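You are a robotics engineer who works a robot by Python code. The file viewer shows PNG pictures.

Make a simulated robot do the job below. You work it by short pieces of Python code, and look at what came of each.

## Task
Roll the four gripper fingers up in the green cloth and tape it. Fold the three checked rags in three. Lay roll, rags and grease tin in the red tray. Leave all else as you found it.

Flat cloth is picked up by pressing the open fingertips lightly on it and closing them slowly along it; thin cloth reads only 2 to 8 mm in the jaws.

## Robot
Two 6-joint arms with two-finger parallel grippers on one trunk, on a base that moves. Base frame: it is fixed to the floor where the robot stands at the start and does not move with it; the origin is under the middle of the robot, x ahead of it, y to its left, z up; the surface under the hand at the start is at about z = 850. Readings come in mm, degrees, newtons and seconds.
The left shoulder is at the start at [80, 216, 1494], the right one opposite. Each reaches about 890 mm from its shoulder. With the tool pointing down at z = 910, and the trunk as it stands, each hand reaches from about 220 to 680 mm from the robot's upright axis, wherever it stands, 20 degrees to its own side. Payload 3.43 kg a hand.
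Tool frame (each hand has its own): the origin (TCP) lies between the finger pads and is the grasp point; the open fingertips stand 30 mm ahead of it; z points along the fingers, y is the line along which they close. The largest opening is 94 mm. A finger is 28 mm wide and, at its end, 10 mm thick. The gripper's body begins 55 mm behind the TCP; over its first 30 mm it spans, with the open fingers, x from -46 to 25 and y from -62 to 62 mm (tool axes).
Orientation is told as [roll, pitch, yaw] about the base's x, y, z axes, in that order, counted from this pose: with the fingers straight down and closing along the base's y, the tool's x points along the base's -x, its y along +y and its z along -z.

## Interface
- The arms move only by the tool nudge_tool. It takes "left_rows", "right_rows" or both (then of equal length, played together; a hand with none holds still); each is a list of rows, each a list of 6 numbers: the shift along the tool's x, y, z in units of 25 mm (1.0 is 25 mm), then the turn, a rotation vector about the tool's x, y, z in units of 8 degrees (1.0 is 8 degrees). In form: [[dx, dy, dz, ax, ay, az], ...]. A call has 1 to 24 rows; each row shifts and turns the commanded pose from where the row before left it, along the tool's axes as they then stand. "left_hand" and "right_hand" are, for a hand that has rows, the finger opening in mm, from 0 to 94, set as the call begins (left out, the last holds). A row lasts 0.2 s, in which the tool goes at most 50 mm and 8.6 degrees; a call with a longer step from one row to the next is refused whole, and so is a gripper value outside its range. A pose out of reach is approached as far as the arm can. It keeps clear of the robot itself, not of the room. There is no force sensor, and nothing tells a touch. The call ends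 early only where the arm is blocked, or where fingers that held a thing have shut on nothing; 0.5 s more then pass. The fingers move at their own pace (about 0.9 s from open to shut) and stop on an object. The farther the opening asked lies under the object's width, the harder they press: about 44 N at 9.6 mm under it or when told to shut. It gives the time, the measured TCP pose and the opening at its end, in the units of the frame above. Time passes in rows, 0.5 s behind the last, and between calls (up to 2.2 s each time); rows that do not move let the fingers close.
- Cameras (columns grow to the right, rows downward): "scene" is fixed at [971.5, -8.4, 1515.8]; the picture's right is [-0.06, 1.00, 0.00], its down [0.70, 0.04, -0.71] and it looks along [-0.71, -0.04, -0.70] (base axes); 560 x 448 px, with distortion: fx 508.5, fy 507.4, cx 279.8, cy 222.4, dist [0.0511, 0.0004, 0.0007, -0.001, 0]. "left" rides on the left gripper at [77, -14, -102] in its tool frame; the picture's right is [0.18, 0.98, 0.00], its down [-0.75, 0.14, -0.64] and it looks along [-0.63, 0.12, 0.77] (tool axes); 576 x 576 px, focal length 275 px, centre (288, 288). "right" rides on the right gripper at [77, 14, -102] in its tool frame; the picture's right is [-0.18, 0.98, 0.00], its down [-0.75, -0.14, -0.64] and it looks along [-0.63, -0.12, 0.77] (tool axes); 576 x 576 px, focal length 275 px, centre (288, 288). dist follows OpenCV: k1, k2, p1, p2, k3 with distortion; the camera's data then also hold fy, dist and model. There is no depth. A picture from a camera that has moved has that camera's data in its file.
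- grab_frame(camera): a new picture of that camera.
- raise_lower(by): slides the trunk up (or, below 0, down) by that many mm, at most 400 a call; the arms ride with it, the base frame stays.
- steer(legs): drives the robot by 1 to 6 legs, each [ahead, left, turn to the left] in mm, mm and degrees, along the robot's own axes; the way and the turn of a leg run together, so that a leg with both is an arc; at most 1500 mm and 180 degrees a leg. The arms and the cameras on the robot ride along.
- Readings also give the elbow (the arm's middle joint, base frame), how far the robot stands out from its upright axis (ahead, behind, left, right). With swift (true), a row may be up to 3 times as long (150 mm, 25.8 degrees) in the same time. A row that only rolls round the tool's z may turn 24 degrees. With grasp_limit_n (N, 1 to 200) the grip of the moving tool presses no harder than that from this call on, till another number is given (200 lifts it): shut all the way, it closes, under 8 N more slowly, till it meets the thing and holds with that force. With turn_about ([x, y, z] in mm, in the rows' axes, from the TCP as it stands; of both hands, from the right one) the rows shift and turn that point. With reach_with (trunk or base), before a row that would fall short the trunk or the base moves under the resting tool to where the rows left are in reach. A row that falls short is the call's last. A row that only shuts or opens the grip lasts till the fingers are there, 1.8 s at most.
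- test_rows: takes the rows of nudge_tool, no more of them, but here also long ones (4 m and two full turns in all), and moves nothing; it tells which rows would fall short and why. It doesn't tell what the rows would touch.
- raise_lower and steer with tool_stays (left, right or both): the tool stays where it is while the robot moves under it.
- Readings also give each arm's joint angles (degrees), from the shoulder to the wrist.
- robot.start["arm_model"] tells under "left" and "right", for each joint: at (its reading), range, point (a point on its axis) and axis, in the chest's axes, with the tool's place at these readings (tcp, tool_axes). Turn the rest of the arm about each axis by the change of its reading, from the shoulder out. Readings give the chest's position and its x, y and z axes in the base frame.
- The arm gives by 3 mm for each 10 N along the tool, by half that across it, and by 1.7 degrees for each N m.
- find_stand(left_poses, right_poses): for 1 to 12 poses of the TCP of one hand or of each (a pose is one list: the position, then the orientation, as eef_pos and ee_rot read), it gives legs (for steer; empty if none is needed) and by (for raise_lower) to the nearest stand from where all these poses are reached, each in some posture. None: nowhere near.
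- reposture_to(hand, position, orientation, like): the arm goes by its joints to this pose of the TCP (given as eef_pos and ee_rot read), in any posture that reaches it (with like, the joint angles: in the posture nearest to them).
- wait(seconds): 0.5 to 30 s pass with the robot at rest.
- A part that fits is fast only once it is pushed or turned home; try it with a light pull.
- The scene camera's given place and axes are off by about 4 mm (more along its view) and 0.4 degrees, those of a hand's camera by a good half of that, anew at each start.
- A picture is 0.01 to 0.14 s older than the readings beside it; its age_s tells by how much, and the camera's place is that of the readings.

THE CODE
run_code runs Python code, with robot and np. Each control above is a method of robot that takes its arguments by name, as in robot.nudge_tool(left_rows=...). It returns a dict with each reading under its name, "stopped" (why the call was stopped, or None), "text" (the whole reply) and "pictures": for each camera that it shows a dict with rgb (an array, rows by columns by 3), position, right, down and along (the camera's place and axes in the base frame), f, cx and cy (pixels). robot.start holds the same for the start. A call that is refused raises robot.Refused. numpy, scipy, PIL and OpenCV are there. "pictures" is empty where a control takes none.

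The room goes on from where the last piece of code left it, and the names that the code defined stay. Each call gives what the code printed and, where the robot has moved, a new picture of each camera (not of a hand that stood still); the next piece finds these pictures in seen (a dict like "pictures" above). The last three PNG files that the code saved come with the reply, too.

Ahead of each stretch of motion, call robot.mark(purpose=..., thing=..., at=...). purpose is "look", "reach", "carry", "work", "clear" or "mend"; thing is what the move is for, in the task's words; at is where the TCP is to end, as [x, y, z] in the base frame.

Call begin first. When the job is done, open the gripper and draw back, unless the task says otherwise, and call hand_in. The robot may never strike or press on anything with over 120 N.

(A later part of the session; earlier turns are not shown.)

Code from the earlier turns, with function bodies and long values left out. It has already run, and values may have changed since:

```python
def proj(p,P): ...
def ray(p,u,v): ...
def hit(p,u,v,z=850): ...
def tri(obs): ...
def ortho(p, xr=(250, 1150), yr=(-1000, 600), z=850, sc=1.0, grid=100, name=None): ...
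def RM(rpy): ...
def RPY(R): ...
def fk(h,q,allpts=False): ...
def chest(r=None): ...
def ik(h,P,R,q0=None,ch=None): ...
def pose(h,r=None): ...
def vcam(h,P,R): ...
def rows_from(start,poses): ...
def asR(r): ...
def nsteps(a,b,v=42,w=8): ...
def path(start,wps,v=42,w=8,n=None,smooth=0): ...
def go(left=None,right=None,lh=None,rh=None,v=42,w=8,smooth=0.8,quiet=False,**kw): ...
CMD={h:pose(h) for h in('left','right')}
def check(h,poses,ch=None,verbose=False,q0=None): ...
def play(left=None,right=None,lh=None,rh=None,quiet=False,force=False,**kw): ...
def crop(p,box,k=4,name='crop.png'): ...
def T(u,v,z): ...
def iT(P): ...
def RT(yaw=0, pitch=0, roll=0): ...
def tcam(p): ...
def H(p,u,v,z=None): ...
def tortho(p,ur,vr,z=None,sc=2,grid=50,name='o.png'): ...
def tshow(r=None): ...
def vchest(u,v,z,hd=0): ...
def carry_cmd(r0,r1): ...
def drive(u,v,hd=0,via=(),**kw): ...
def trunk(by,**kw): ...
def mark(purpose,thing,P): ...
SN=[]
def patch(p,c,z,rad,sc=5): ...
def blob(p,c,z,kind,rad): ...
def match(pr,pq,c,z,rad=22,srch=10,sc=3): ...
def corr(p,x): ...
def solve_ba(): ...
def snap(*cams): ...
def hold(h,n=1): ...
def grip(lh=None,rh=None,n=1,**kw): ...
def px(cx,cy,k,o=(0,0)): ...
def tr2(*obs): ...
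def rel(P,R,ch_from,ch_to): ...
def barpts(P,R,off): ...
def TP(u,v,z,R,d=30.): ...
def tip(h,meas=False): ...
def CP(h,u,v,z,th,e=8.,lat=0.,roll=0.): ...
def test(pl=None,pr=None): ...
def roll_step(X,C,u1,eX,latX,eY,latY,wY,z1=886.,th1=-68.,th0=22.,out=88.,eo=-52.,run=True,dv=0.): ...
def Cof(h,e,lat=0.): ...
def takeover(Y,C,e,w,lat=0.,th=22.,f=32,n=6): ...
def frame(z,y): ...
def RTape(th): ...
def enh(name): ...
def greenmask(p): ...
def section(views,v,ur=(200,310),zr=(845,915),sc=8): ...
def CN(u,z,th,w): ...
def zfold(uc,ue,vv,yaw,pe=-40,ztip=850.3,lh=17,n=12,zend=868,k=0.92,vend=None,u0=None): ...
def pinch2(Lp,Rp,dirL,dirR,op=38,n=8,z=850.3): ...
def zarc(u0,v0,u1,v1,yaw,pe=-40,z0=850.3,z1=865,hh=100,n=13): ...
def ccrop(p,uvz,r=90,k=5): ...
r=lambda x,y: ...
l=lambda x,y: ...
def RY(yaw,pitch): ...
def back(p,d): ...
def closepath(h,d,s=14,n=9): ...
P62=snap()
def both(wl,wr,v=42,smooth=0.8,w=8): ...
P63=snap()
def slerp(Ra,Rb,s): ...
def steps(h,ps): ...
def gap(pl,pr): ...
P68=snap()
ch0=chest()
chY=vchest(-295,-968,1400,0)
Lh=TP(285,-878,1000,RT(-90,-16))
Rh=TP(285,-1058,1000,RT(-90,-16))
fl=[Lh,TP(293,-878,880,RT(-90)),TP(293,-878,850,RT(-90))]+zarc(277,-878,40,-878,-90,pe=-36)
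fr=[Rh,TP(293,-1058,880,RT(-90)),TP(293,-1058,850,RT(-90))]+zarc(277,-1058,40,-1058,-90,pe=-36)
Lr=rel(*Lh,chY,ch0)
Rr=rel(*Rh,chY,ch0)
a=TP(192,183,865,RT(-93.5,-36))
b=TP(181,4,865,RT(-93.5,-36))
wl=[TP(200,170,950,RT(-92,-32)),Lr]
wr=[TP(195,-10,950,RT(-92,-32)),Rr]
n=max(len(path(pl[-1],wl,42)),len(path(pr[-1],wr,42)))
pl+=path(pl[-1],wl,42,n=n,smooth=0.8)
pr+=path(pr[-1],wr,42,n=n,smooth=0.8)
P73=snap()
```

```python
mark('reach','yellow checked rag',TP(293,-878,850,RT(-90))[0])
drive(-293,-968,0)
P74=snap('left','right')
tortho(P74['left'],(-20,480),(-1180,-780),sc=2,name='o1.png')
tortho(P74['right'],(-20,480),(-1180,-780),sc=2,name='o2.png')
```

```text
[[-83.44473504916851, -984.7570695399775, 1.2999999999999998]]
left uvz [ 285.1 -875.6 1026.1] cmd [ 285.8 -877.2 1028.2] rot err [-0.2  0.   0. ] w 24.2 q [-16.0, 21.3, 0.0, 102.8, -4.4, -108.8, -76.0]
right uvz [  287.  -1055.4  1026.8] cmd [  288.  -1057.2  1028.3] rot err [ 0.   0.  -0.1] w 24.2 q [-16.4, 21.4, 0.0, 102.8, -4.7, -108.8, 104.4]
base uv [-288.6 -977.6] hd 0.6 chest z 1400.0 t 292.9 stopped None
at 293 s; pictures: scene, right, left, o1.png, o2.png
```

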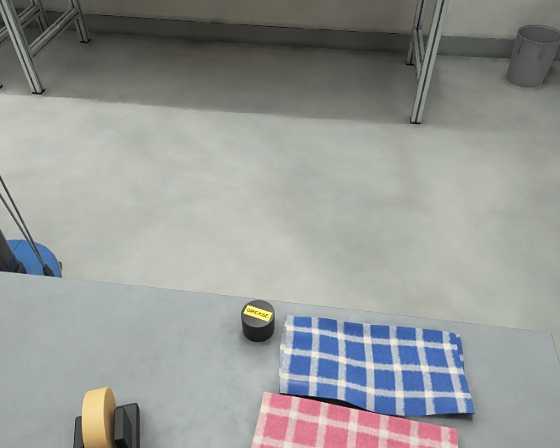

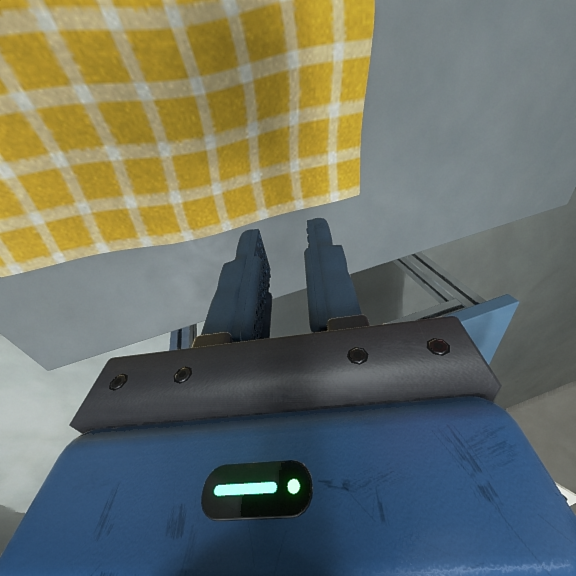

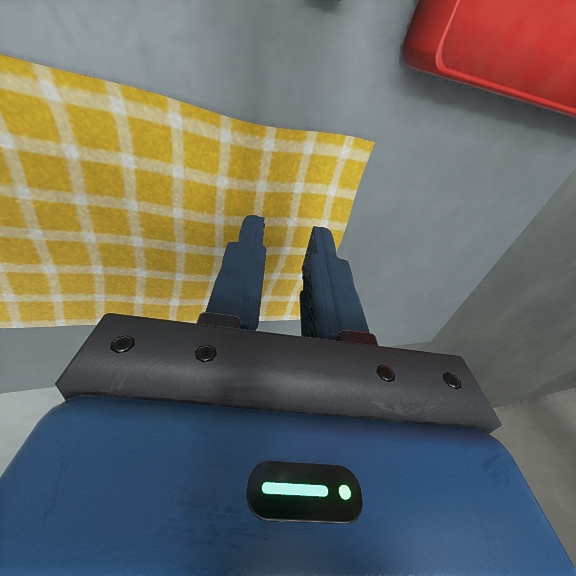

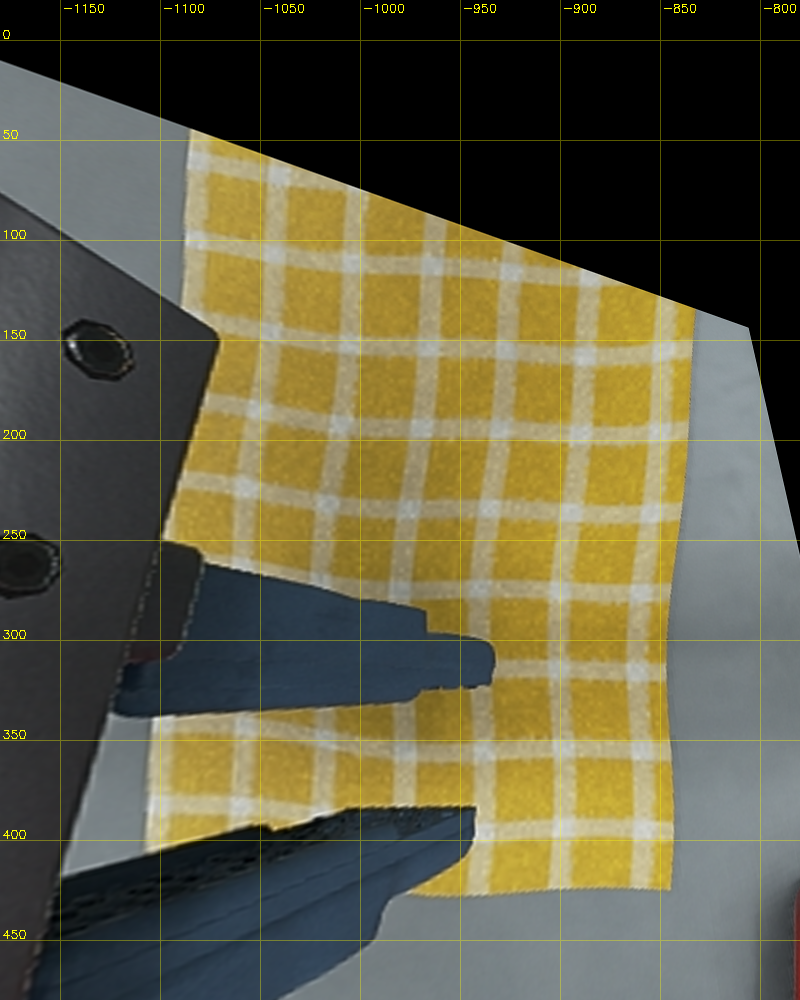

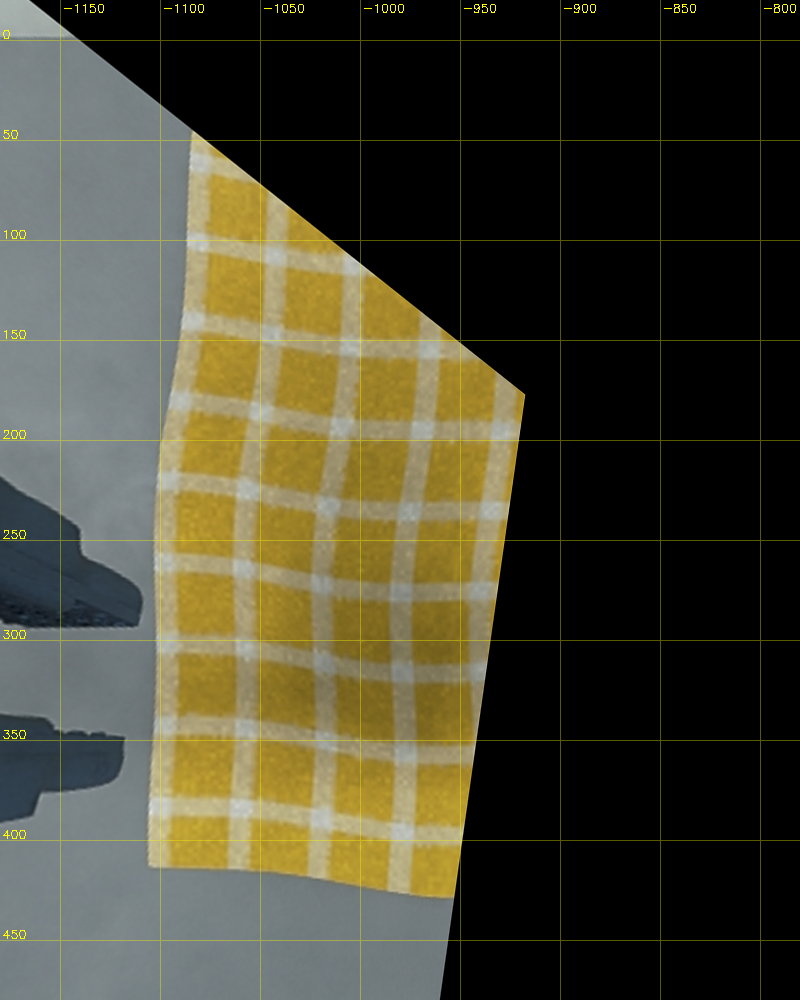

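```python
RA=RT(-93.5)
wl=[TP(295,-886,890,RA),(*TP(295,-886,860,RA),20),(*TP(295,-886,851.7,RA),6)]
wr=[TP(284.5,-1064,890,RA),(*TP(284.5,-1064,860,RA),20),(*TP(284.5,-1064,851.5,RA),6)]
pl,pr=both(wl,wr,smooth=0.4)
print(gap(pl,pr),check('left',pl),check('right',pr),test(pl,pr))
play(pl,pr,lh=38,rh=38)
play(closepath('left',(-1,0.06),15.5),closepath('right',(-1,0.06),15.5),lh=0,rh=0,grasp_limit_n=20)
P75=snap('left','right')
```

```text
[108, 107, 107, 107, 107, 107] (0, np.float64(7.9), array([-15.1,  26.9,   0. ,  68.5,  -0. , -95.4, -79.1])) (0, np.float64(7.4), array([-13.7,  23.9,   0. ,  73.2,   0. , -97.1, 107.9])) every row is in reach
left uvz [ 293.9 -885.7  881.4] cmd [ 295.  -886.   881.7] rot err [-0.1 -0.1  0. ] w 38.2 q [-15.0, 26.8, 0.0, 68.6, 0.1, -95.3, -79.2]
right uvz [  283.  -1062.7   881.5] cmd [  284.5 -1064.    881.5] rot err [-0.1 -0.1 -0.2] w 38.2 q [-14.0, 23.8, 0.0, 73.4, -0.1, -97.1, 108.4]
base uv [-288.6 -977.6] hd 0.6 chest z 1400.2 t 294.4 stopped None
left uvz [ 278.1 -884.6  881.4] cmd [ 279.5 -885.1  881.7] rot err [-0.1 -0.2  0.1] w 2.1 q [-15.3, 23.8, 0.0, 73.4, 0.1, -97.0, -78.7]
right uvz [  267.2 -1061.5   881.5] cmd [  269.  -1063.1   881.5] rot err [ 0.   0.  -0.1] w 2.1 q [-14.6, 21.2, 0.0, 77.4, 0.0, -98.6, 108.9]
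base uv [-288.7 -977.6] hd 0.6 chest z 1400.0 t 296.6 stopped None
at 297 s; pictures: scene, right, left
```

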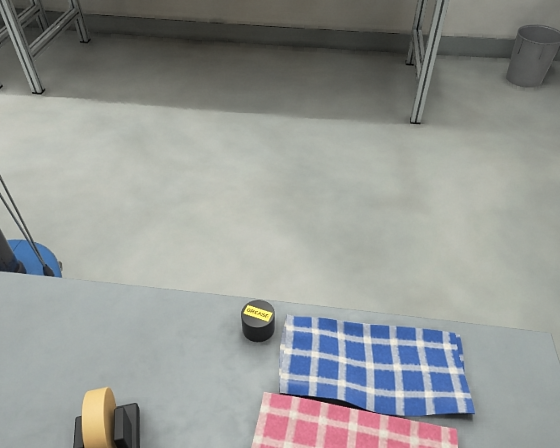

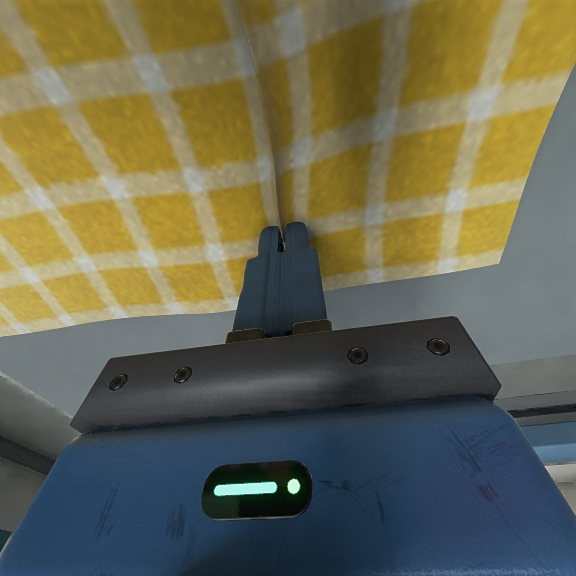

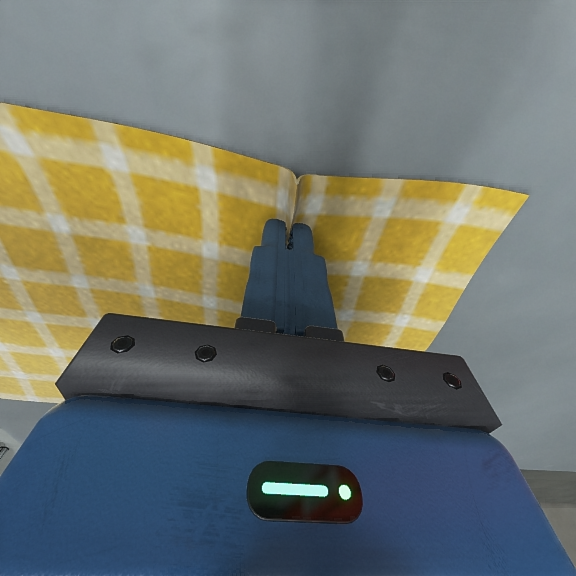

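```python
pl=zarc(279.5,-885.1,49,-868,-93.5,pe=-36,z0=851.7,z1=865); pr=zarc(269,-1063.1,37,-1046,-93.5,pe=-36,z0=851.5,z1=865)
print(check('left',pl),check('right',pr),test(pl,pr))
mark('work','yellow checked rag',pl[-1][0])
play(pl,pr)
P76=snap('left','right')
```

```text
(0, np.float64(9.2), array([-43.9, -31.6,   0. , 125.2, -25.7, -67.9, -45.9])) (0, np.float64(8.7), array([-54.4, -29.3,   0. , 124. , -30. , -74.4, 151.6])) every row is in reach
left uvz [  29.9 -867.7  888.6] cmd [  31.4 -868.   889.3] rot err [-0.1 -0.  -0.1] w 2.2 q [-44.4, -32.0, 0.0, 125.3, -26.0, -67.7, -45.3]
right uvz [   17.7 -1044.2   888. ] cmd [   19.4 -1046.    889.3] rot err [-0.   0.1 -0.3] w 2.2 q [-55.5, -29.2, 0.0, 123.7, -30.5, -75.0, 152.8]
base uv [-288.6 -977.6] hd 0.6 chest z 1400.0 t 300.5 stopped None
at 301 s; pictures: scene, right, left
```

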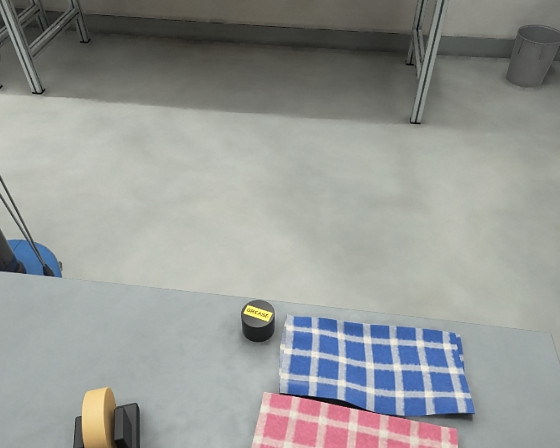

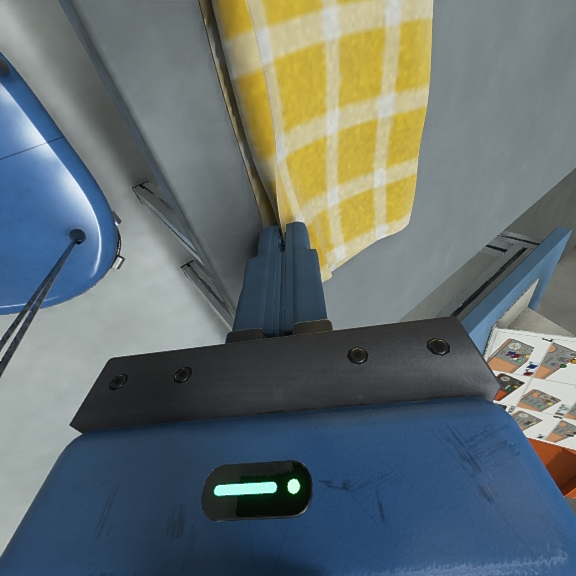

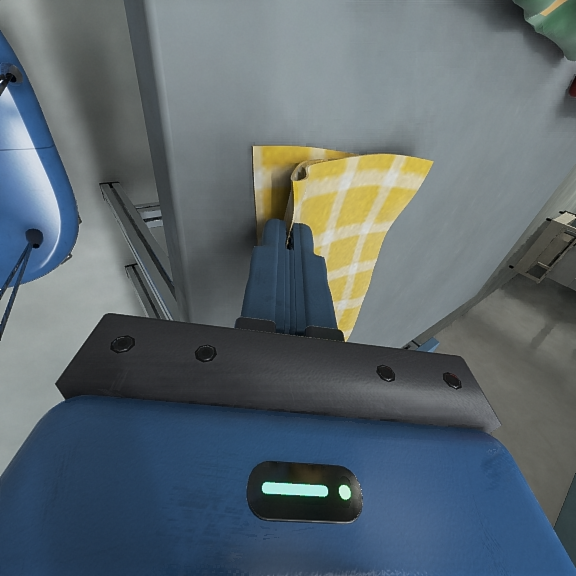

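```python
crop(P73['right'],(290,140,576,380),3,'a.png')
crop(P63['right'],(0,0,270,240),3,'b.png')
crop(P74['left'],(390,0,576,130),4,'c.png')
for i,(o,r) in enumerate(SN):
    for c in('left','right'):
        if c in o:
            im=o[c]['rgb'].astype(int); m=(im[...,0]>110)&(im[...,1]<60)&(im[...,2]<60)
            if m.sum()>14000: print(i,c,int(m.sum()),iT(o[c]['position']).round())
```

```text
0 right 24938 [ 320. -314. 1347.]
1 right 57168 [ 320. -315. 1218.]
5 left 35042 [ 476. -117. 1156.]
5 right 58000 [ 459. -606. 1156.]
7 left 22225 [ 244. -270. 1079.]
7 right 32232 [ 259. -570. 1079.]
8 right 37285 [ 369. -655. 1130.]
9 right 35746 [ 447.  -62. 1130.]
10 right 23629 [ 447.  -65. 1045.]
11 right 20251 [454. -59. 987.]
12 right 47942 [ 441.  -61. 1137.]
13 right 32196 [ 358. -667. 1138.]
14 left 17512 [ 261. -268. 1021.]
15 left 62309 [ 351. -252. 1037.]
15 right 59252 [ 345. -591. 1038.]
16 left 30443 [ 334. -252.  984.]
16 right 20670 [ 327. -592.  984.]
17 left 18625 [ 138. -252.  965.]
17 right 18146 [ 136. -592.  962.]
18 left 14193 [  94. -251.  966.]
18 right 16375 [  91. -593.  964.]
19 left 24890 [ 246. -329. 1067.]
21 left 17793 [ 234. -214. 1065.]
22 left 16345 [ 233. -214. 1065.]
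31 left 16712 [ 289. -329. 1068.]
35 left 15615 [ 281. -329. 1068.]
36 left 23896 [ 173. -264. 1007.]
37 left 19206 [ 211. -247.  972.]
38 left 21582 [ 210. -247.  971.]
39 left 21774 [ 211. -247.  972.]
40 left 19345 [ 360.  -92. 1135.]
40 right 21069 [ 214. -549. 1073.]
41 left 18427 [ 360.  -93. 1091.]
42 left 20817 [ 359.  -93. 1091.]
43 left 19926 [ 294. -118. 1147.]
44 left 16005 [ 257. -337. 1093.]
46 right 14147 [ 133. -490.  965.]
49 left 22938 [ 257. -186. 1088.]
49 right 18334 [ 232. -502. 1068.]
50 left 31758 [ 256. -187. 1089.]
51 left 28318 [ 256. -187. 1089.]
52 left 30337 [ 255. -187. 1089.]
53 left 35727 [ 256. -187. 1089.]
59 right 18669 [ 408.  -29. 1060.]
62 right 41808 [ 323.  -43. 1189.]
63 right 24941 [ 151.  -51. 1123.]
73 right 16155 [ 362.   -5. 1131.]
at 301 s; pictures: a.png, b.png, c.png
```

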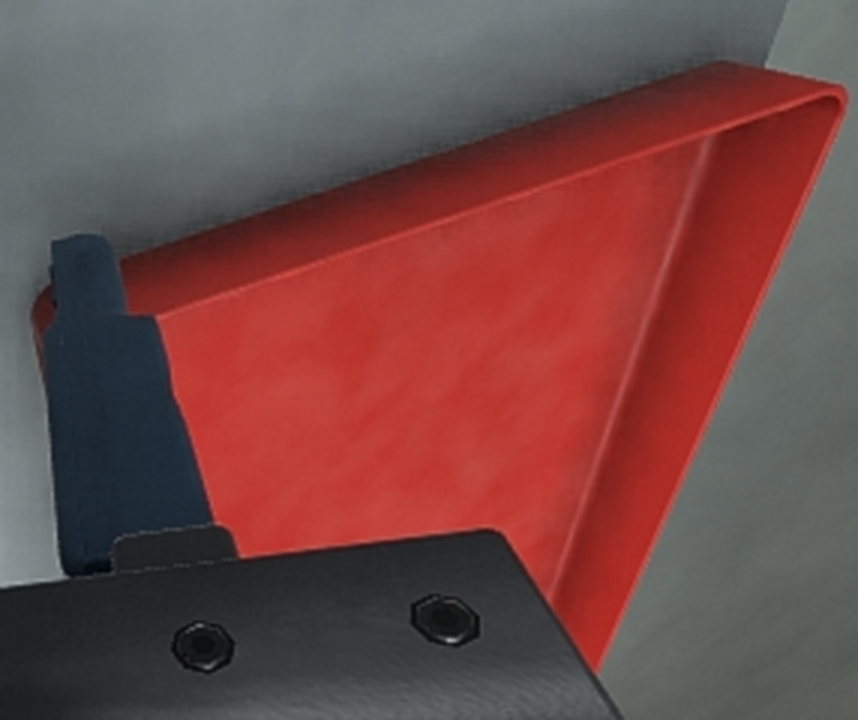

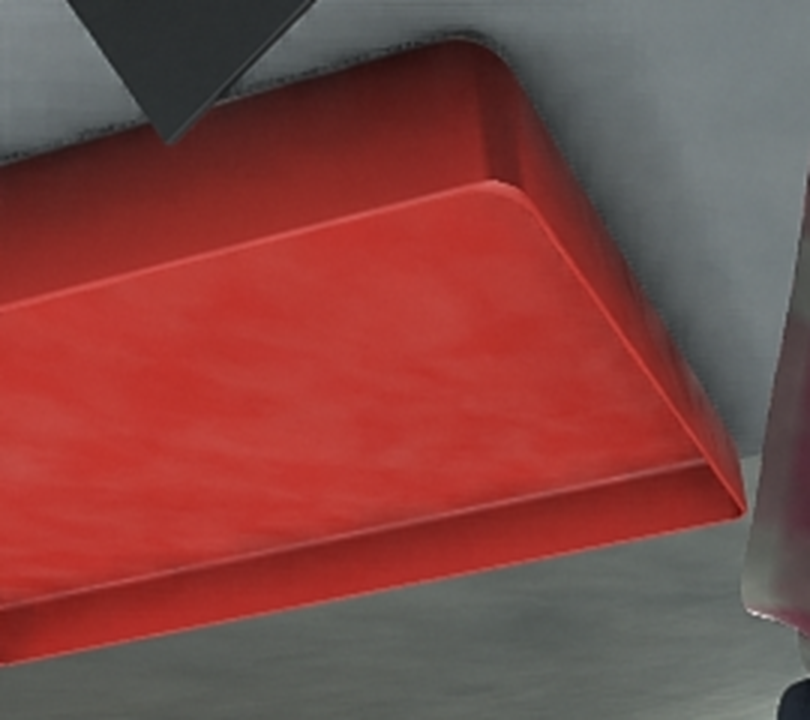

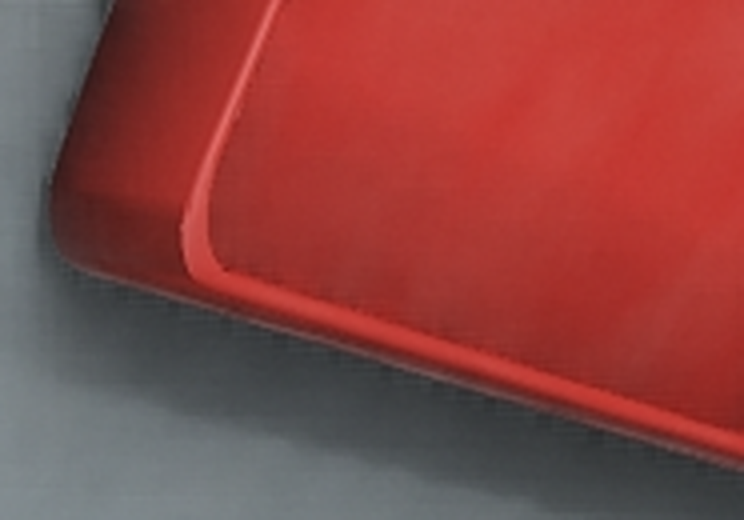

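```python
a=lambda x,y:(P73['right'],px(x,y,3,(290,140)))
b=lambda x,y:(P63['right'],px(x,y,3,(0,0)))
c=lambda x,y:(P74['left'],px(x,y,4,(390,0)))
print('far-left rim',tr2(a(843,90),b(745,514),(P62['right'],(240,213)),(P68['right'],(87,360))))
print('far-left rim',tr2(a(843,90),b(745,514),(P62['right'],(240,213))))
print('near-left base',H(*b(485,42)[:1],*b(485,42)[1]),'far-left base',H(P73['right'],*a(722,62)[1]),'near-right base',H(P74['left'],*c(55,250)[1]))
for z in(895,900,905,910): print(z,H(P63['right'],*b(510,184)[1],z).round(),H(P74['left'],*c(190,268)[1],z).round(),H(P73['right'],*a(843,90)[1],z).round())
for z in(853,855,857): print('floor far edge',z,H(P73['right'],*a(705,145)[1],z).round(),H(P73['right'],*a(552,590)[1],z).round(),H(P63['right'],*b(690,463)[1],z).round(),H(P63['right'],*b(10,606)[1],z).round())
tortho(SN[5][0]['right'],(380,800),(-850,-350),z=900,sc=2,name='o1.png')
tortho(SN[15][0]['left'],(380,800),(-600,-100),z=900,sc=2,name='o2.png')
```

```text
far-left rim (array([ 535.4, -119. , 1061.5]), array([ 54.2,  81.5,  24.1, 146.1]))
far-left rim (array([ 730.8, -167.5,  898.6]), array([0.7, 0.2, 0.8]))
near-left base [ 425.17506526 -167.4257992   851.        ] far-left base [ 729.08781765 -167.30759062  851.        ] near-right base [ 424.37852922 -781.08554398  851.        ]
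895 [ 427. -168.  895.] [ 425. -781.  895.] [ 735. -170.  895.]
900 [ 421. -165.  900.] [ 421. -781.  900.] [ 728. -167.  900.]
905 [ 415. -163.  905.] [ 417. -782.  905.] [ 720. -163.  905.]
910 [ 409. -160.  910.] [ 413. -782.  910.] [ 712. -160.  910.]
floor far edge 853 [ 733. -203.  853.] [ 731. -514.  853.] [ 739. -203.  853.] [ 736. -764.  853.]
floor far edge 855 [ 730. -202.  855.] [ 728. -510.  855.] [ 734. -202.  855.] [ 732. -759.  855.]
floor far edge 857 [ 727. -201.  857.] [ 726. -507.  857.] [ 730. -201.  857.] [ 728. -754.  857.]
at 301 s; pictures: o1.png, o2.png
```

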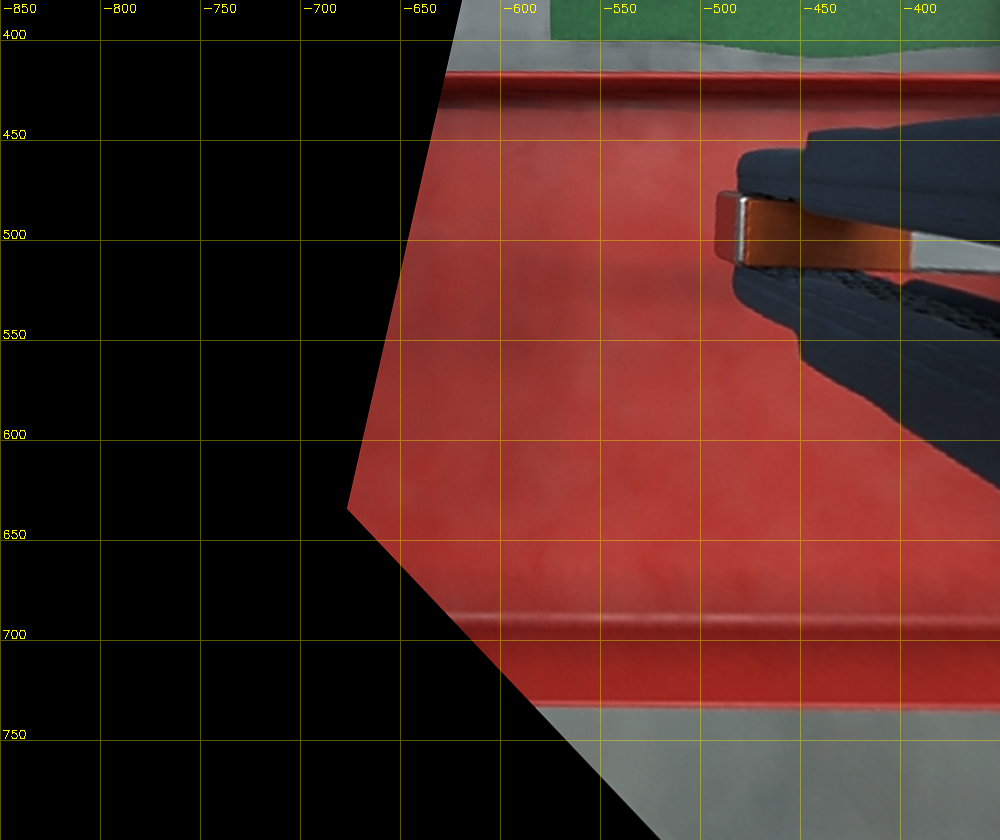

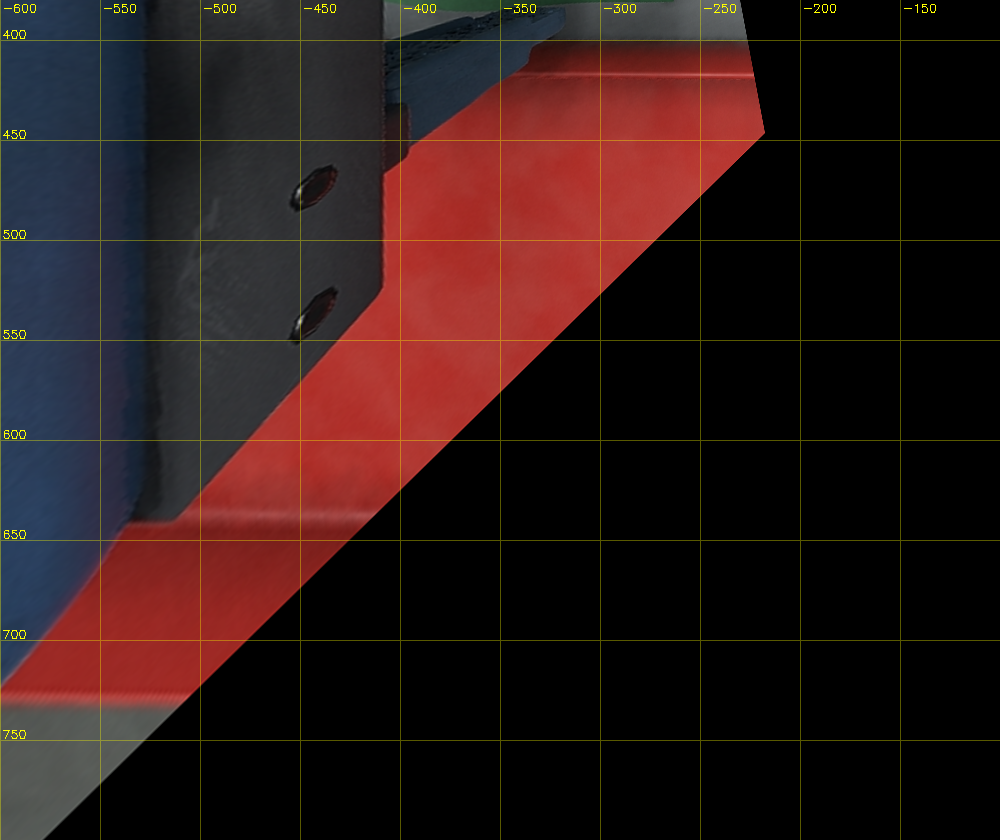

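```python
c0=chest()
for cz in(1400,1370,1350,1330,1310):
    c=(c0[0]+[0,0,cz-1400],c0[1])
    print(cz)
    for pt in(-10,-15,-20):
        print('  roll place',pt,ik('left',*TP(478,-628,861,RT(-90,pt)),q0=[10,50,0,30,0,-70,-90],ch=c))
    print('  roll pick',ik('left',*TP(215,-718,857,RT(0)),ch=c,q0=[0,10,0,100,0,-100,0]),ik('left',*TP(230,-718,930,RT(0,-10)),ch=c,q0=[0,10,0,100,0,-100,0]))
    for pt in(0,-6):
        print('  packet',pt,ik('left',*TP(55,-868,850,RT(-93,pt)),ch=c),ik('right',*TP(43,-1046,850,RT(-93,pt)),ch=c))
    cT=vchest(-192,-640,cz)
    print('  far row',ik('left',*TP(705,-550,968,RT(-90,-55)),ch=cT,q0=[-10,50,0,30,0,-50,-80]),ik('left',*TP(600,-550,866,RT(-90,-32)),ch=cT,q0=[-10,50,0,30,0,-50,-80]))
```

```text
1400
  roll place -10 (array([  10.7,   58.1,    0. ,   12.5,    2.2,  -55.2, -102.3]), 31.6)
  roll place -15 (array([  11. ,   57.4,    0. ,   12.4,    3.6,  -51.8, -103.4]), 19.8)
  roll place -20 (array([  11.4,   56.6,    0. ,   12.5,    5.4,  -48.2, -104.9]), 8.6)
  roll pick (array([   4.7,   11. ,    0. ,   92.9,   -0. , -103.9,   -5.4]), 0.0) (array([   5.1,    9.7,    0. ,  107.5,    1. , -107.2,   -5.4]), 0.0)
  packet 0 (array([ -23.6,  -11. ,    0. ,  116.3,    0. , -105.2,  -70.1]), 0.0) (array([ -29.7,  -11.1,    0. ,  116.3,    0. , -105.2,  123.4]), 0.0)
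  packet -6 (array([-25.7, -14.7,   0. , 119.2,  -2.6, -99. , -68.5]), 0.0) (array([-32.5, -14.5,   0. , 119. ,  -3.3, -99.4, 125.5]), 0.0)
  far row (array([-11.2,  58.8,   0. ,  12.5, -28.3, -18.1, -56.5]), 16.2) (array([-12.1,  54.9,   0. ,  12.5, -10.8, -36.2, -71. ]), 1.4)
1370
  roll place -10 (array([  10.7,   60.5,    0. ,   12.5,    2.2,  -59.3, -102.2]), 21.7)
  roll place -15 (array([  11.1,   60. ,    0. ,   12.4,    3.5,  -56.1, -103.3]), 9.5)
  roll place -20 (array([  11.5,   54.3,    0. ,   22.9,    4.9,  -57.6, -104.1]), 0.0)
  roll pick (array([   4.7,   11.8,    0. ,   97.3,   -0. , -109.1,   -5.4]), 0.0) (array([   5.1,   11.6,    0. ,  110.8,    1.1, -112.4,   -5.3]), 0.0)
  packet 0 (array([ -23.6,  -10.1,    0. ,  120.9,    0. , -110.8,  -70.1]), 0.0) (array([ -29.7,  -10.2,    0. ,  120.9,    0. , -110.8,  123.4]), 0.0)
  packet -6 (array([ -25.7,  -13.8,    0. ,  123.9,   -2.6, -104.6,  -68.8]), 0.0) (array([ -32.5,  -13.6,    0. ,  123.7,   -3.4, -105.1,  125.1]), 0.0)
  far row (array([-11.4,  61.2,   0. ,  12.5, -26.2, -21. , -58.8]), 4.3) (array([-12.1,  46.8,   0. ,  34.6,  -8.3, -50.3, -74.3]), 0.0)
1350
  roll place -10 (array([  10.7,   62.3,    0. ,   12.5,    2.1,  -62. , -102.2]), 15.7)
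  roll place -15 (array([  11.1,   61.7,    0. ,   12.5,    3.5,  -58.9, -103.2]), 3.3)
  roll place -20 (array([  11.5,   51. ,    0. ,   33.1,    4.6,  -64.6, -103.4]), 0.0)
  roll pick (array([   4.7,   12.6,    0. ,   99.9,   -0. , -112.5,   -5.4]), 0.0) (array([   5.1,   12.6,    0. ,  113. ,    1.1, -115. ,   -5.2]), 2.8)
  packet 0 (array([ -23.6,   -9.2,    0. ,  123.7,    0. , -114.6,  -70.1]), 0.0) (array([ -29.7,   -9.3,    0. ,  123.8,    0. , -114.6,  123.4]), 0.0)
  packet -6 (array([ -25.7,  -12.9,    0. ,  126.8,   -2.7, -108.5,  -69. ]), 0.0) (array([ -32.5,  -12.7,    0. ,  126.7,   -3.4, -108.9,  124.9]), 0.0)
  far row (array([-11.4,  57.8,   0. ,  23.4, -20.1, -28.1, -65.5]), 0.0) (array([-12.1,  45.2,   0. ,  41.3,  -7.8, -55.4, -75.3]), 0.0)
1330
  roll place -10 (array([  10.7,   64. ,    0. ,   12.5,    2.1,  -64.7, -102.1]), 10.3)
  roll place -15 (array([  11.1,   58.2,    0. ,   23.5,    3.3,  -67. , -102.7]), 0.0)
  roll place -20 (array([  11.5,   49.7,    0. ,   39.4,    4.4,  -69.6, -103. ]), 0.0)
  roll pick (array([   4.7,   13.1,    0. ,  102.6,   -0. , -115. ,   -5.4]), 3.2) (array([   5.1,   12.7,    0. ,  115.5,    1.1, -115. ,   -5.1]), 13.6)
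  packet 0 (array([ -23.6,   -9.7,    0. ,  127.1,    0. , -115. ,  -70.1]), 9.7) (array([ -29.7,   -9.8,    0. ,  127.1,    0. , -115. ,  123.4]), 9.6)
  packet -6 (array([ -25.7,  -11.7,    0. ,  129.6,   -2.7, -112.4,  -69.2]), 0.0) (array([ -32.5,  -11.6,    0. ,  129.5,   -3.5, -112.8,  124.6]), 0.0)
  far row (array([-11.4,  55.2,   0. ,  32.2, -16.8, -34.1, -69.4]), 0.0) (array([-12.1,  44.4,   0. ,  46.5,  -7.4, -59.7, -75.9]), 0.0)
1310
  roll place -10 (array([  10.7,   65.6,    0. ,   12.5,    2.1,  -67.3, -102. ]), 5.3)
  roll place -15 (array([  11.1,   55.7,    0. ,   32.2,    3.2,  -73.2, -102.3]), 0.0)
  roll place -20 (array([  11.5,   49.1,    0. ,   44.2,    4.3,  -73.7, -102.7]), 0.0)
  roll pick (array([   4.7,   12.8,    0. ,  105.6,   -0. , -115. ,   -5.4]), 14.7) (array([   5.1,   12.8,    0. ,  117.9,    1.2, -115. ,   -5.1]), 24.2)
  packet 0 (array([ -23.6,  -10.4,    0. ,  130.3,    0. , -115. ,  -70.1]), 20.4) (array([ -29.7,  -10.5,    0. ,  130.4,    0. , -115. ,  123.4]), 20.3)
  packet -6 (array([ -25.7,  -11.1,    0. ,  132.5,   -2.8, -115. ,  -69.4]), 3.9) (array([ -32.4,  -11.1,    0. ,  132.4,   -3.6, -115. ,  124.4]), 4.9)
  far row (array([-11.4,  54.2,   0. ,  37.8, -15.1, -38.6, -71.5]), 0.0) (array([-12.1,  44.1,   0. ,  50.8,  -7.1, -63.6, -76.5]), 0.0)
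at 301 s; pictures: none, as the robot has not moved
```

```python
a=TP(44,-865,864,RT(-93.5,-36)); b=TP(35,-1044,864,RT(-93.5,-36))
play([a],[b],quiet=True)
pl=[a,back(a,1),back(a,4),back(a,14),back(a,32)]; pr=[b,back(b,1),back(b,4),back(b,14),back(b,32)]
wl=[TP(55,-860,945,RT(-80,-32)),TP(205,-725,990,RT(0,-18))]; wr=[TP(35,-1046,930,RT(-93.5,-32)),TP(60,-1050,975,RT(-93.5,-22))]
n=max(len(path(pl[-1],wl,42)),len(path(pr[-1],wr,42)))
pl+=path(pl[-1],wl,42,n=n,smooth=0.8); pr+=path(pr[-1],wr,42,n=6,smooth=0.8)
pr+=[pr[-1]]*(len(pl)-len(pr))
print(len(pl),check('left',pl),check('right',pr),test(pl,pr))
mark('clear','yellow checked rag',pl[7][0])
play(pl[:8],pr[:8],lh=24,rh=24,quiet=True)
mark('reach','taped roll',TP(215,-718,857,RT(0))[0])
play(pl[8:],pr[8:],lh=84,rh=44)
P77=snap('left','right')
tortho(P77['left'],(0,450),(-900,-550),z=875,name='o1.png')
tortho(P77['right'],(-20,250),(-1180,-850),z=856,sc=3,grid=20,name='o2.png')
```

```text
17 (0, np.float64(4.0), array([   4.9,    5.2,    0. ,  123.8,    1.8, -111. ,   -4.6])) (0, np.float64(6.7), array([ -38.2,  -15.3,    0. ,  140.3,  -14.2, -107.1,  126. ])) every row is in reach
left uvz [ 194.8 -725.3 1016.4] cmd [ 195.7 -725.  1018.5] rot err [-0.2  0.3 -0.4] w 83.9 q [5.0, 5.0, 0.0, 123.7, 2.2, -111.1, -4.9]
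right uvz [   46.9 -1048.1  1001.2] cmd [   48.8 -1050.   1002.8] rot err [ 0.1 -0.1 -0.1] w 44.2 q [-39.0, -15.6, 0.0, 140.2, -14.5, -106.7, 126.8]
base uv [-288.6 -977.6] hd 0.6 chest z 1400.0 t 306.9 stopped None
at 307 s; pictures: scene, right, left, o1.png, o2.png
```

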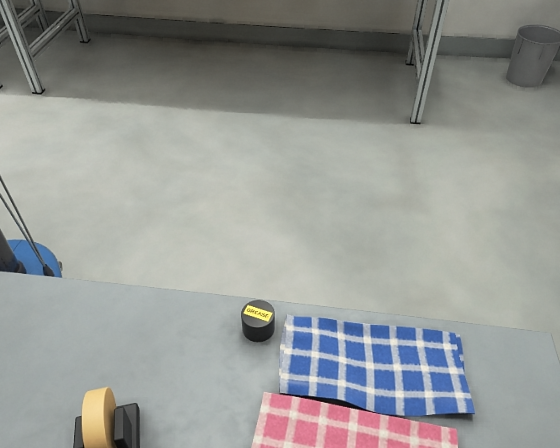

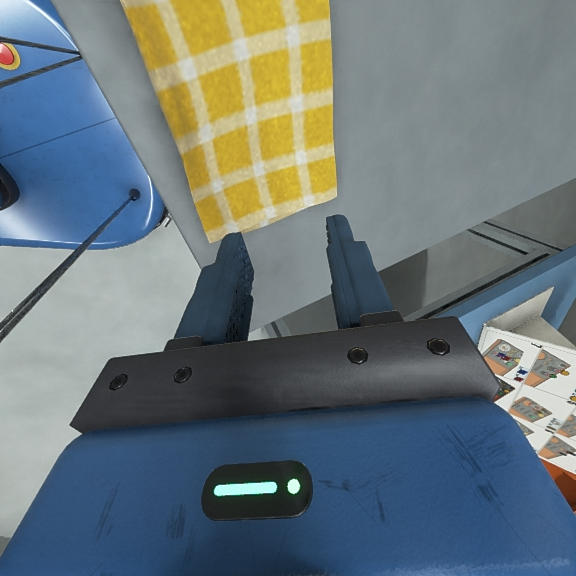

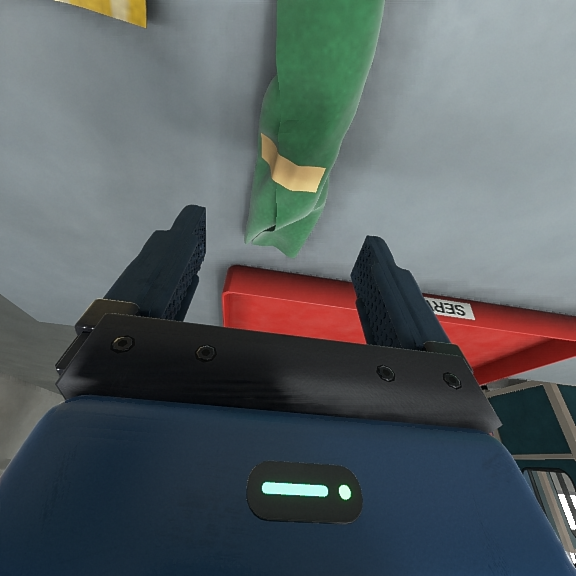

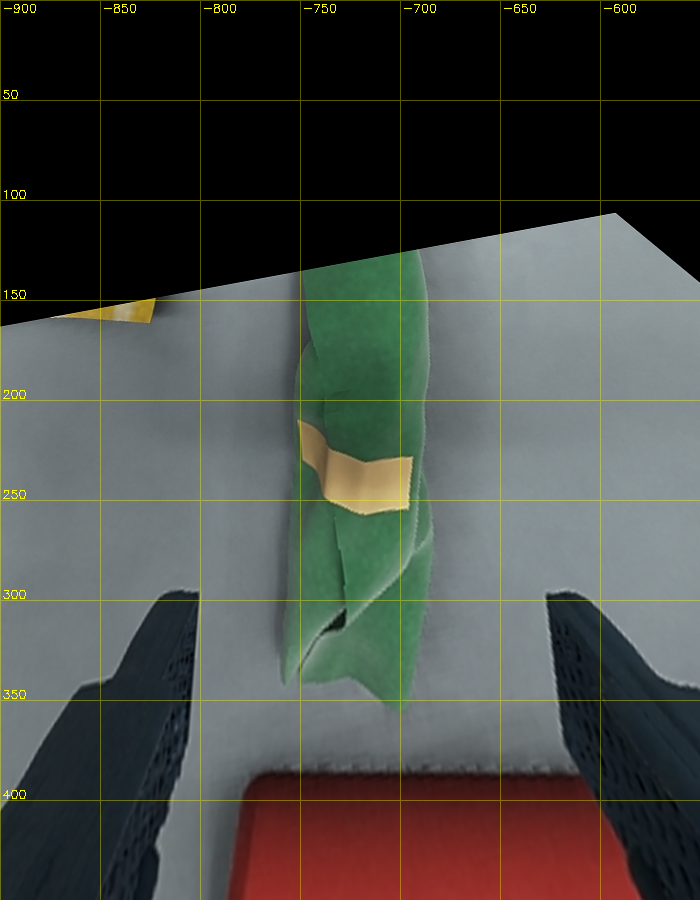

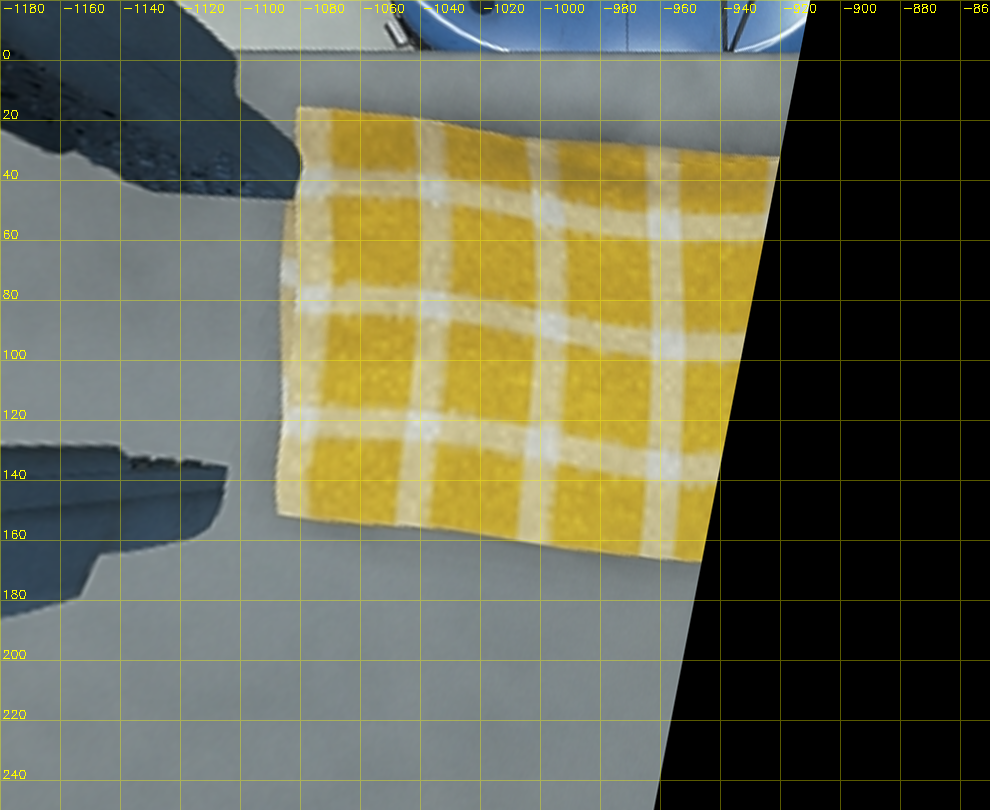

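```python
R=RT(-1)
pl=path(CMD['left'],[TP(215,-719,915,RT(-1,-3)),(*TP(215,-719,875,R),25),(*TP(215,-719,858,R),12)],smooth=0.4)
print(check('left',pl),test(pl,None))
play(pl,None,quiet=True)
play(hold('left',8),None,lh=0,grasp_limit_n=28)
P78=snap('left')
```

```text
(0, np.float64(3.4), array([   4.6,   11. ,    0. ,   93.2,   -0. , -104.1,   -6.3])) every row is in reach
left uvz [ 213.6 -719.4  888. ] cmd [ 215. -719.  888.] rot err [ 0.1 -0.  -0.1] w 38.4 q [4.5, 10.8, 0.0, 93.4, -0.1, -104.2, -6.3]
right uvz [   46.6 -1048.3  1001.3] cmd [   48.8 -1050.   1002.8] rot err [ 0.1 -0.1 -0.1] w 44.2 q [-39.0, -15.6, 0.0, 140.2, -14.5, -106.7, 126.8]
base uv [-288.6 -977.6] hd 0.6 chest z 1400.0 t 312.0 stopped None
at 313 s; pictures: scene, left
```

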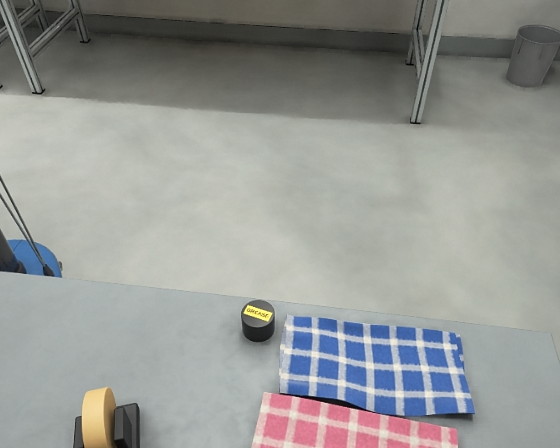

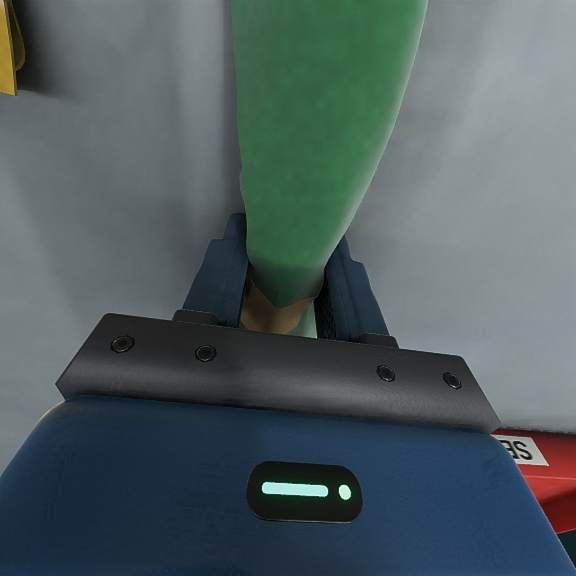

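```python
wl=[(*TP(217,-719,895,RT(-2,-4)),20),TP(280,-703,960,RT(-30,-14)),TP(420,-648,970,RT(-86,-20)),TP(484,-625,950,RT(-90,-20))]
pl=path(CMD['left'],wl,v=30,w=7,smooth=0.8)
print(len(pl),check('left',pl),test(pl,None))
mark('carry','taped roll',TP(484,-625,867,RT(-90,-20))[0])
play(pl,None)
P79=snap('left','right')
```

```text
17 (0, np.float64(8.1), array([  11.6,   51.2,    0. ,   39.7,    4.4,  -71.5, -103. ])) every row is in reach
left uvz [ 473.  -625.6  975. ] cmd [ 473.7 -625.   978.2] rot err [0.  0.  0.1] w 38.4 q [11.5, 50.7, 0.0, 40.4, 4.3, -71.5, -102.8]
right uvz [   47.  -1048.   1001.2] cmd [   48.8 -1050.   1002.8] rot err [ 0.1 -0.1 -0.1] w 44.2 q [-39.0, -15.6, 0.0, 140.3, -14.5, -106.7, 126.8]
base uv [-288.6 -977.6] hd 0.6 chest z 1400.0 t 319.9 stopped None
at 320 s; pictures: scene, left
```

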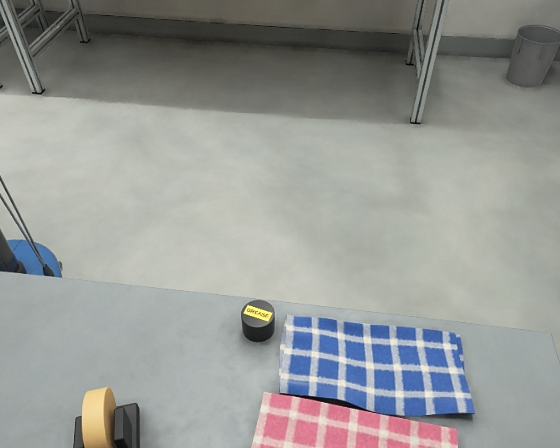

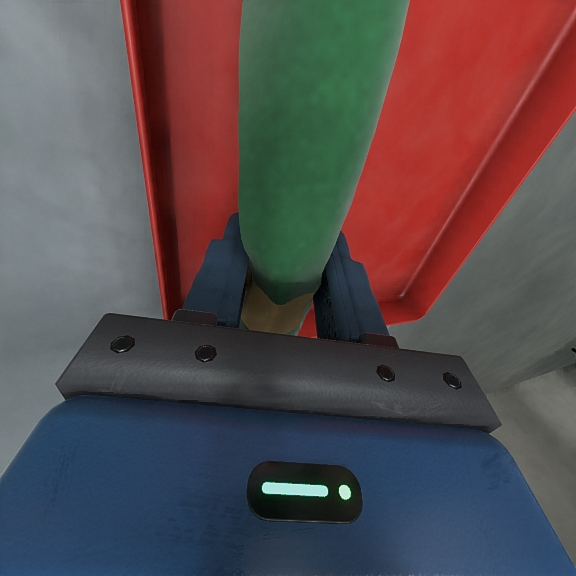

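```python
go(left=[TP(485,-619,942,RT(-90,-20))],quiet=True) if False else None
trunk(-45)
R=RT(-90,-20)
pl=path(CMD['left'],[(*TP(485,-620,885,R),14),(*TP(485,-620,869,R),8)],smooth=0.3)
print(check('left',pl),test(pl,None))
play(pl,None)
P80=snap('left')
```

```text
left uvz [ 473.1 -625.2  930.2] cmd [ 473.8 -625.1  933.5] rot err [-0.1  0.1  0.1] w 38.4 q [11.6, 50.9, 0.0, 40.0, 4.5, -71.5, -102.9]
right uvz [   47.4 -1048.2   956.5] cmd [   48.8 -1050.    958.2] rot err [ 0.1 -0.2 -0.1] w 44.2 q [-38.9, -15.6, 0.0, 140.2, -14.5, -106.7, 126.8]
base uv [-288.6 -977.6] hd 0.6 chest z 1355.4 t 321.5 stopped None
(0, np.float64(23.9), array([  12. ,   54.9,    0. ,   25.9,    4.9,  -61.3, -104.4])) every row is in reach
left uvz [ 474.1 -620.4  899.6] cmd [ 474.7 -620.   897.2] rot err [ 0.2 -0.1  0.1] w 38.4 q [12.0, 54.5, 0.0, 26.9, 4.7, -61.9, -104.1]
right uvz [   46.2 -1048.6   956.4] cmd [   48.8 -1050.    958.2] rot err [ 0.1 -0.2 -0.1] w 44.2 q [-38.9, -15.6, 0.0, 140.2, -14.5, -106.6, 126.8]
base uv [-288.7 -977.6] hd 0.6 chest z 1355.5 t 323.4 stopped None
at 323 s; pictures: scene, right, left
```

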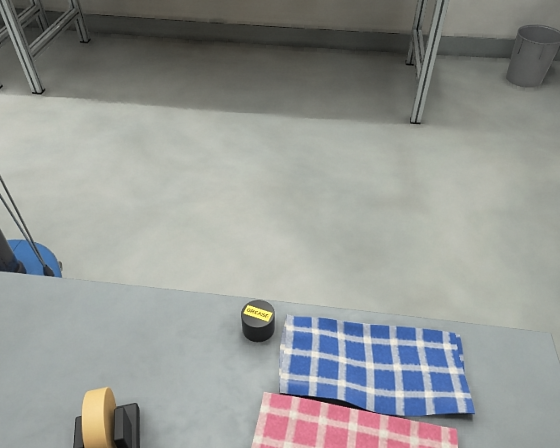

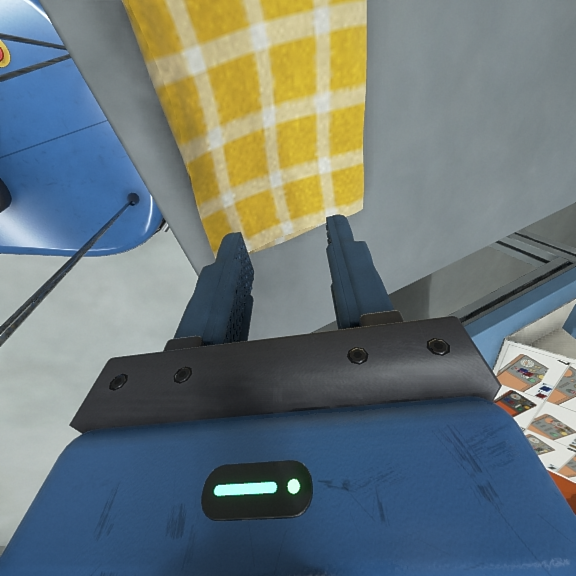

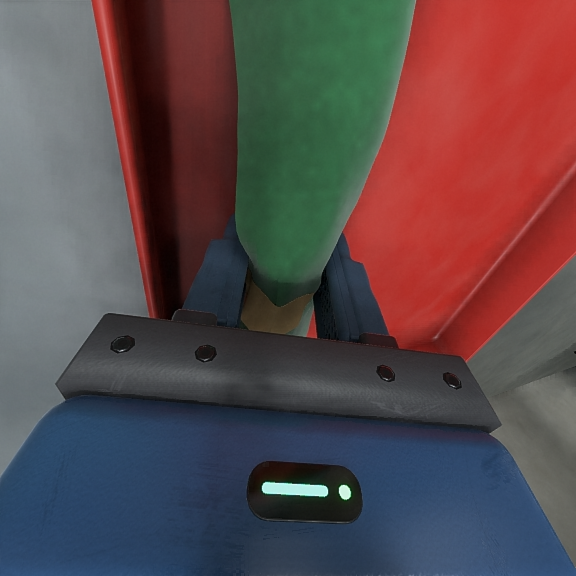

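```python
R=RT(-90,-20)
a=TP(491,-620,876,R)
pl=[TP(486,-620,872,R),TP(489,-620,874.5,R),a,a]
pl+=path(a,[(*back(a,45),25),TP(440,-630,975,RT(-90,-22))],v=40,smooth=0.5)
n1=len(pl)
pl2=path(pl[-1],[TP(250,-780,965,RT(-92,-22)),TP(62,-866,925,RT(-92,-20))],v=46,smooth=0.8)
print(check('left',pl+pl2),test(pl+pl2,None))
mark('clear','taped roll',pl[-1][0])
play(pl,None,lh=62)
P81=snap('left')
tortho(P81['left'],(380,760),(-830,-450),z=875,sc=2.4,name='o1.png')
```

```text
(0, np.float64(6.0), array([ -30.5,  -16.3,    0. ,  140.6,  -10.2, -106.5,  -66.6])) every row is in reach
left uvz [ 428.1 -629.6 1000.9] cmd [ 428.8 -630.  1002.8] rot err [-0.1  0.2  0.1] w 62.3 q [12.3, 40.7, 0.0, 71.7, 4.8, -91.1, -101.9]
right uvz [   47.1 -1048.4   956.2] cmd [   48.8 -1050.    958.2] rot err [ 0.1 -0.2 -0.1] w 44.2 q [-38.9, -15.6, 0.0, 140.2, -14.5, -106.6, 126.8]
base uv [-288.6 -977.6] hd 0.6 chest z 1355.4 t 326.1 stopped None
at 326 s; pictures: scene, left, o1.png
```

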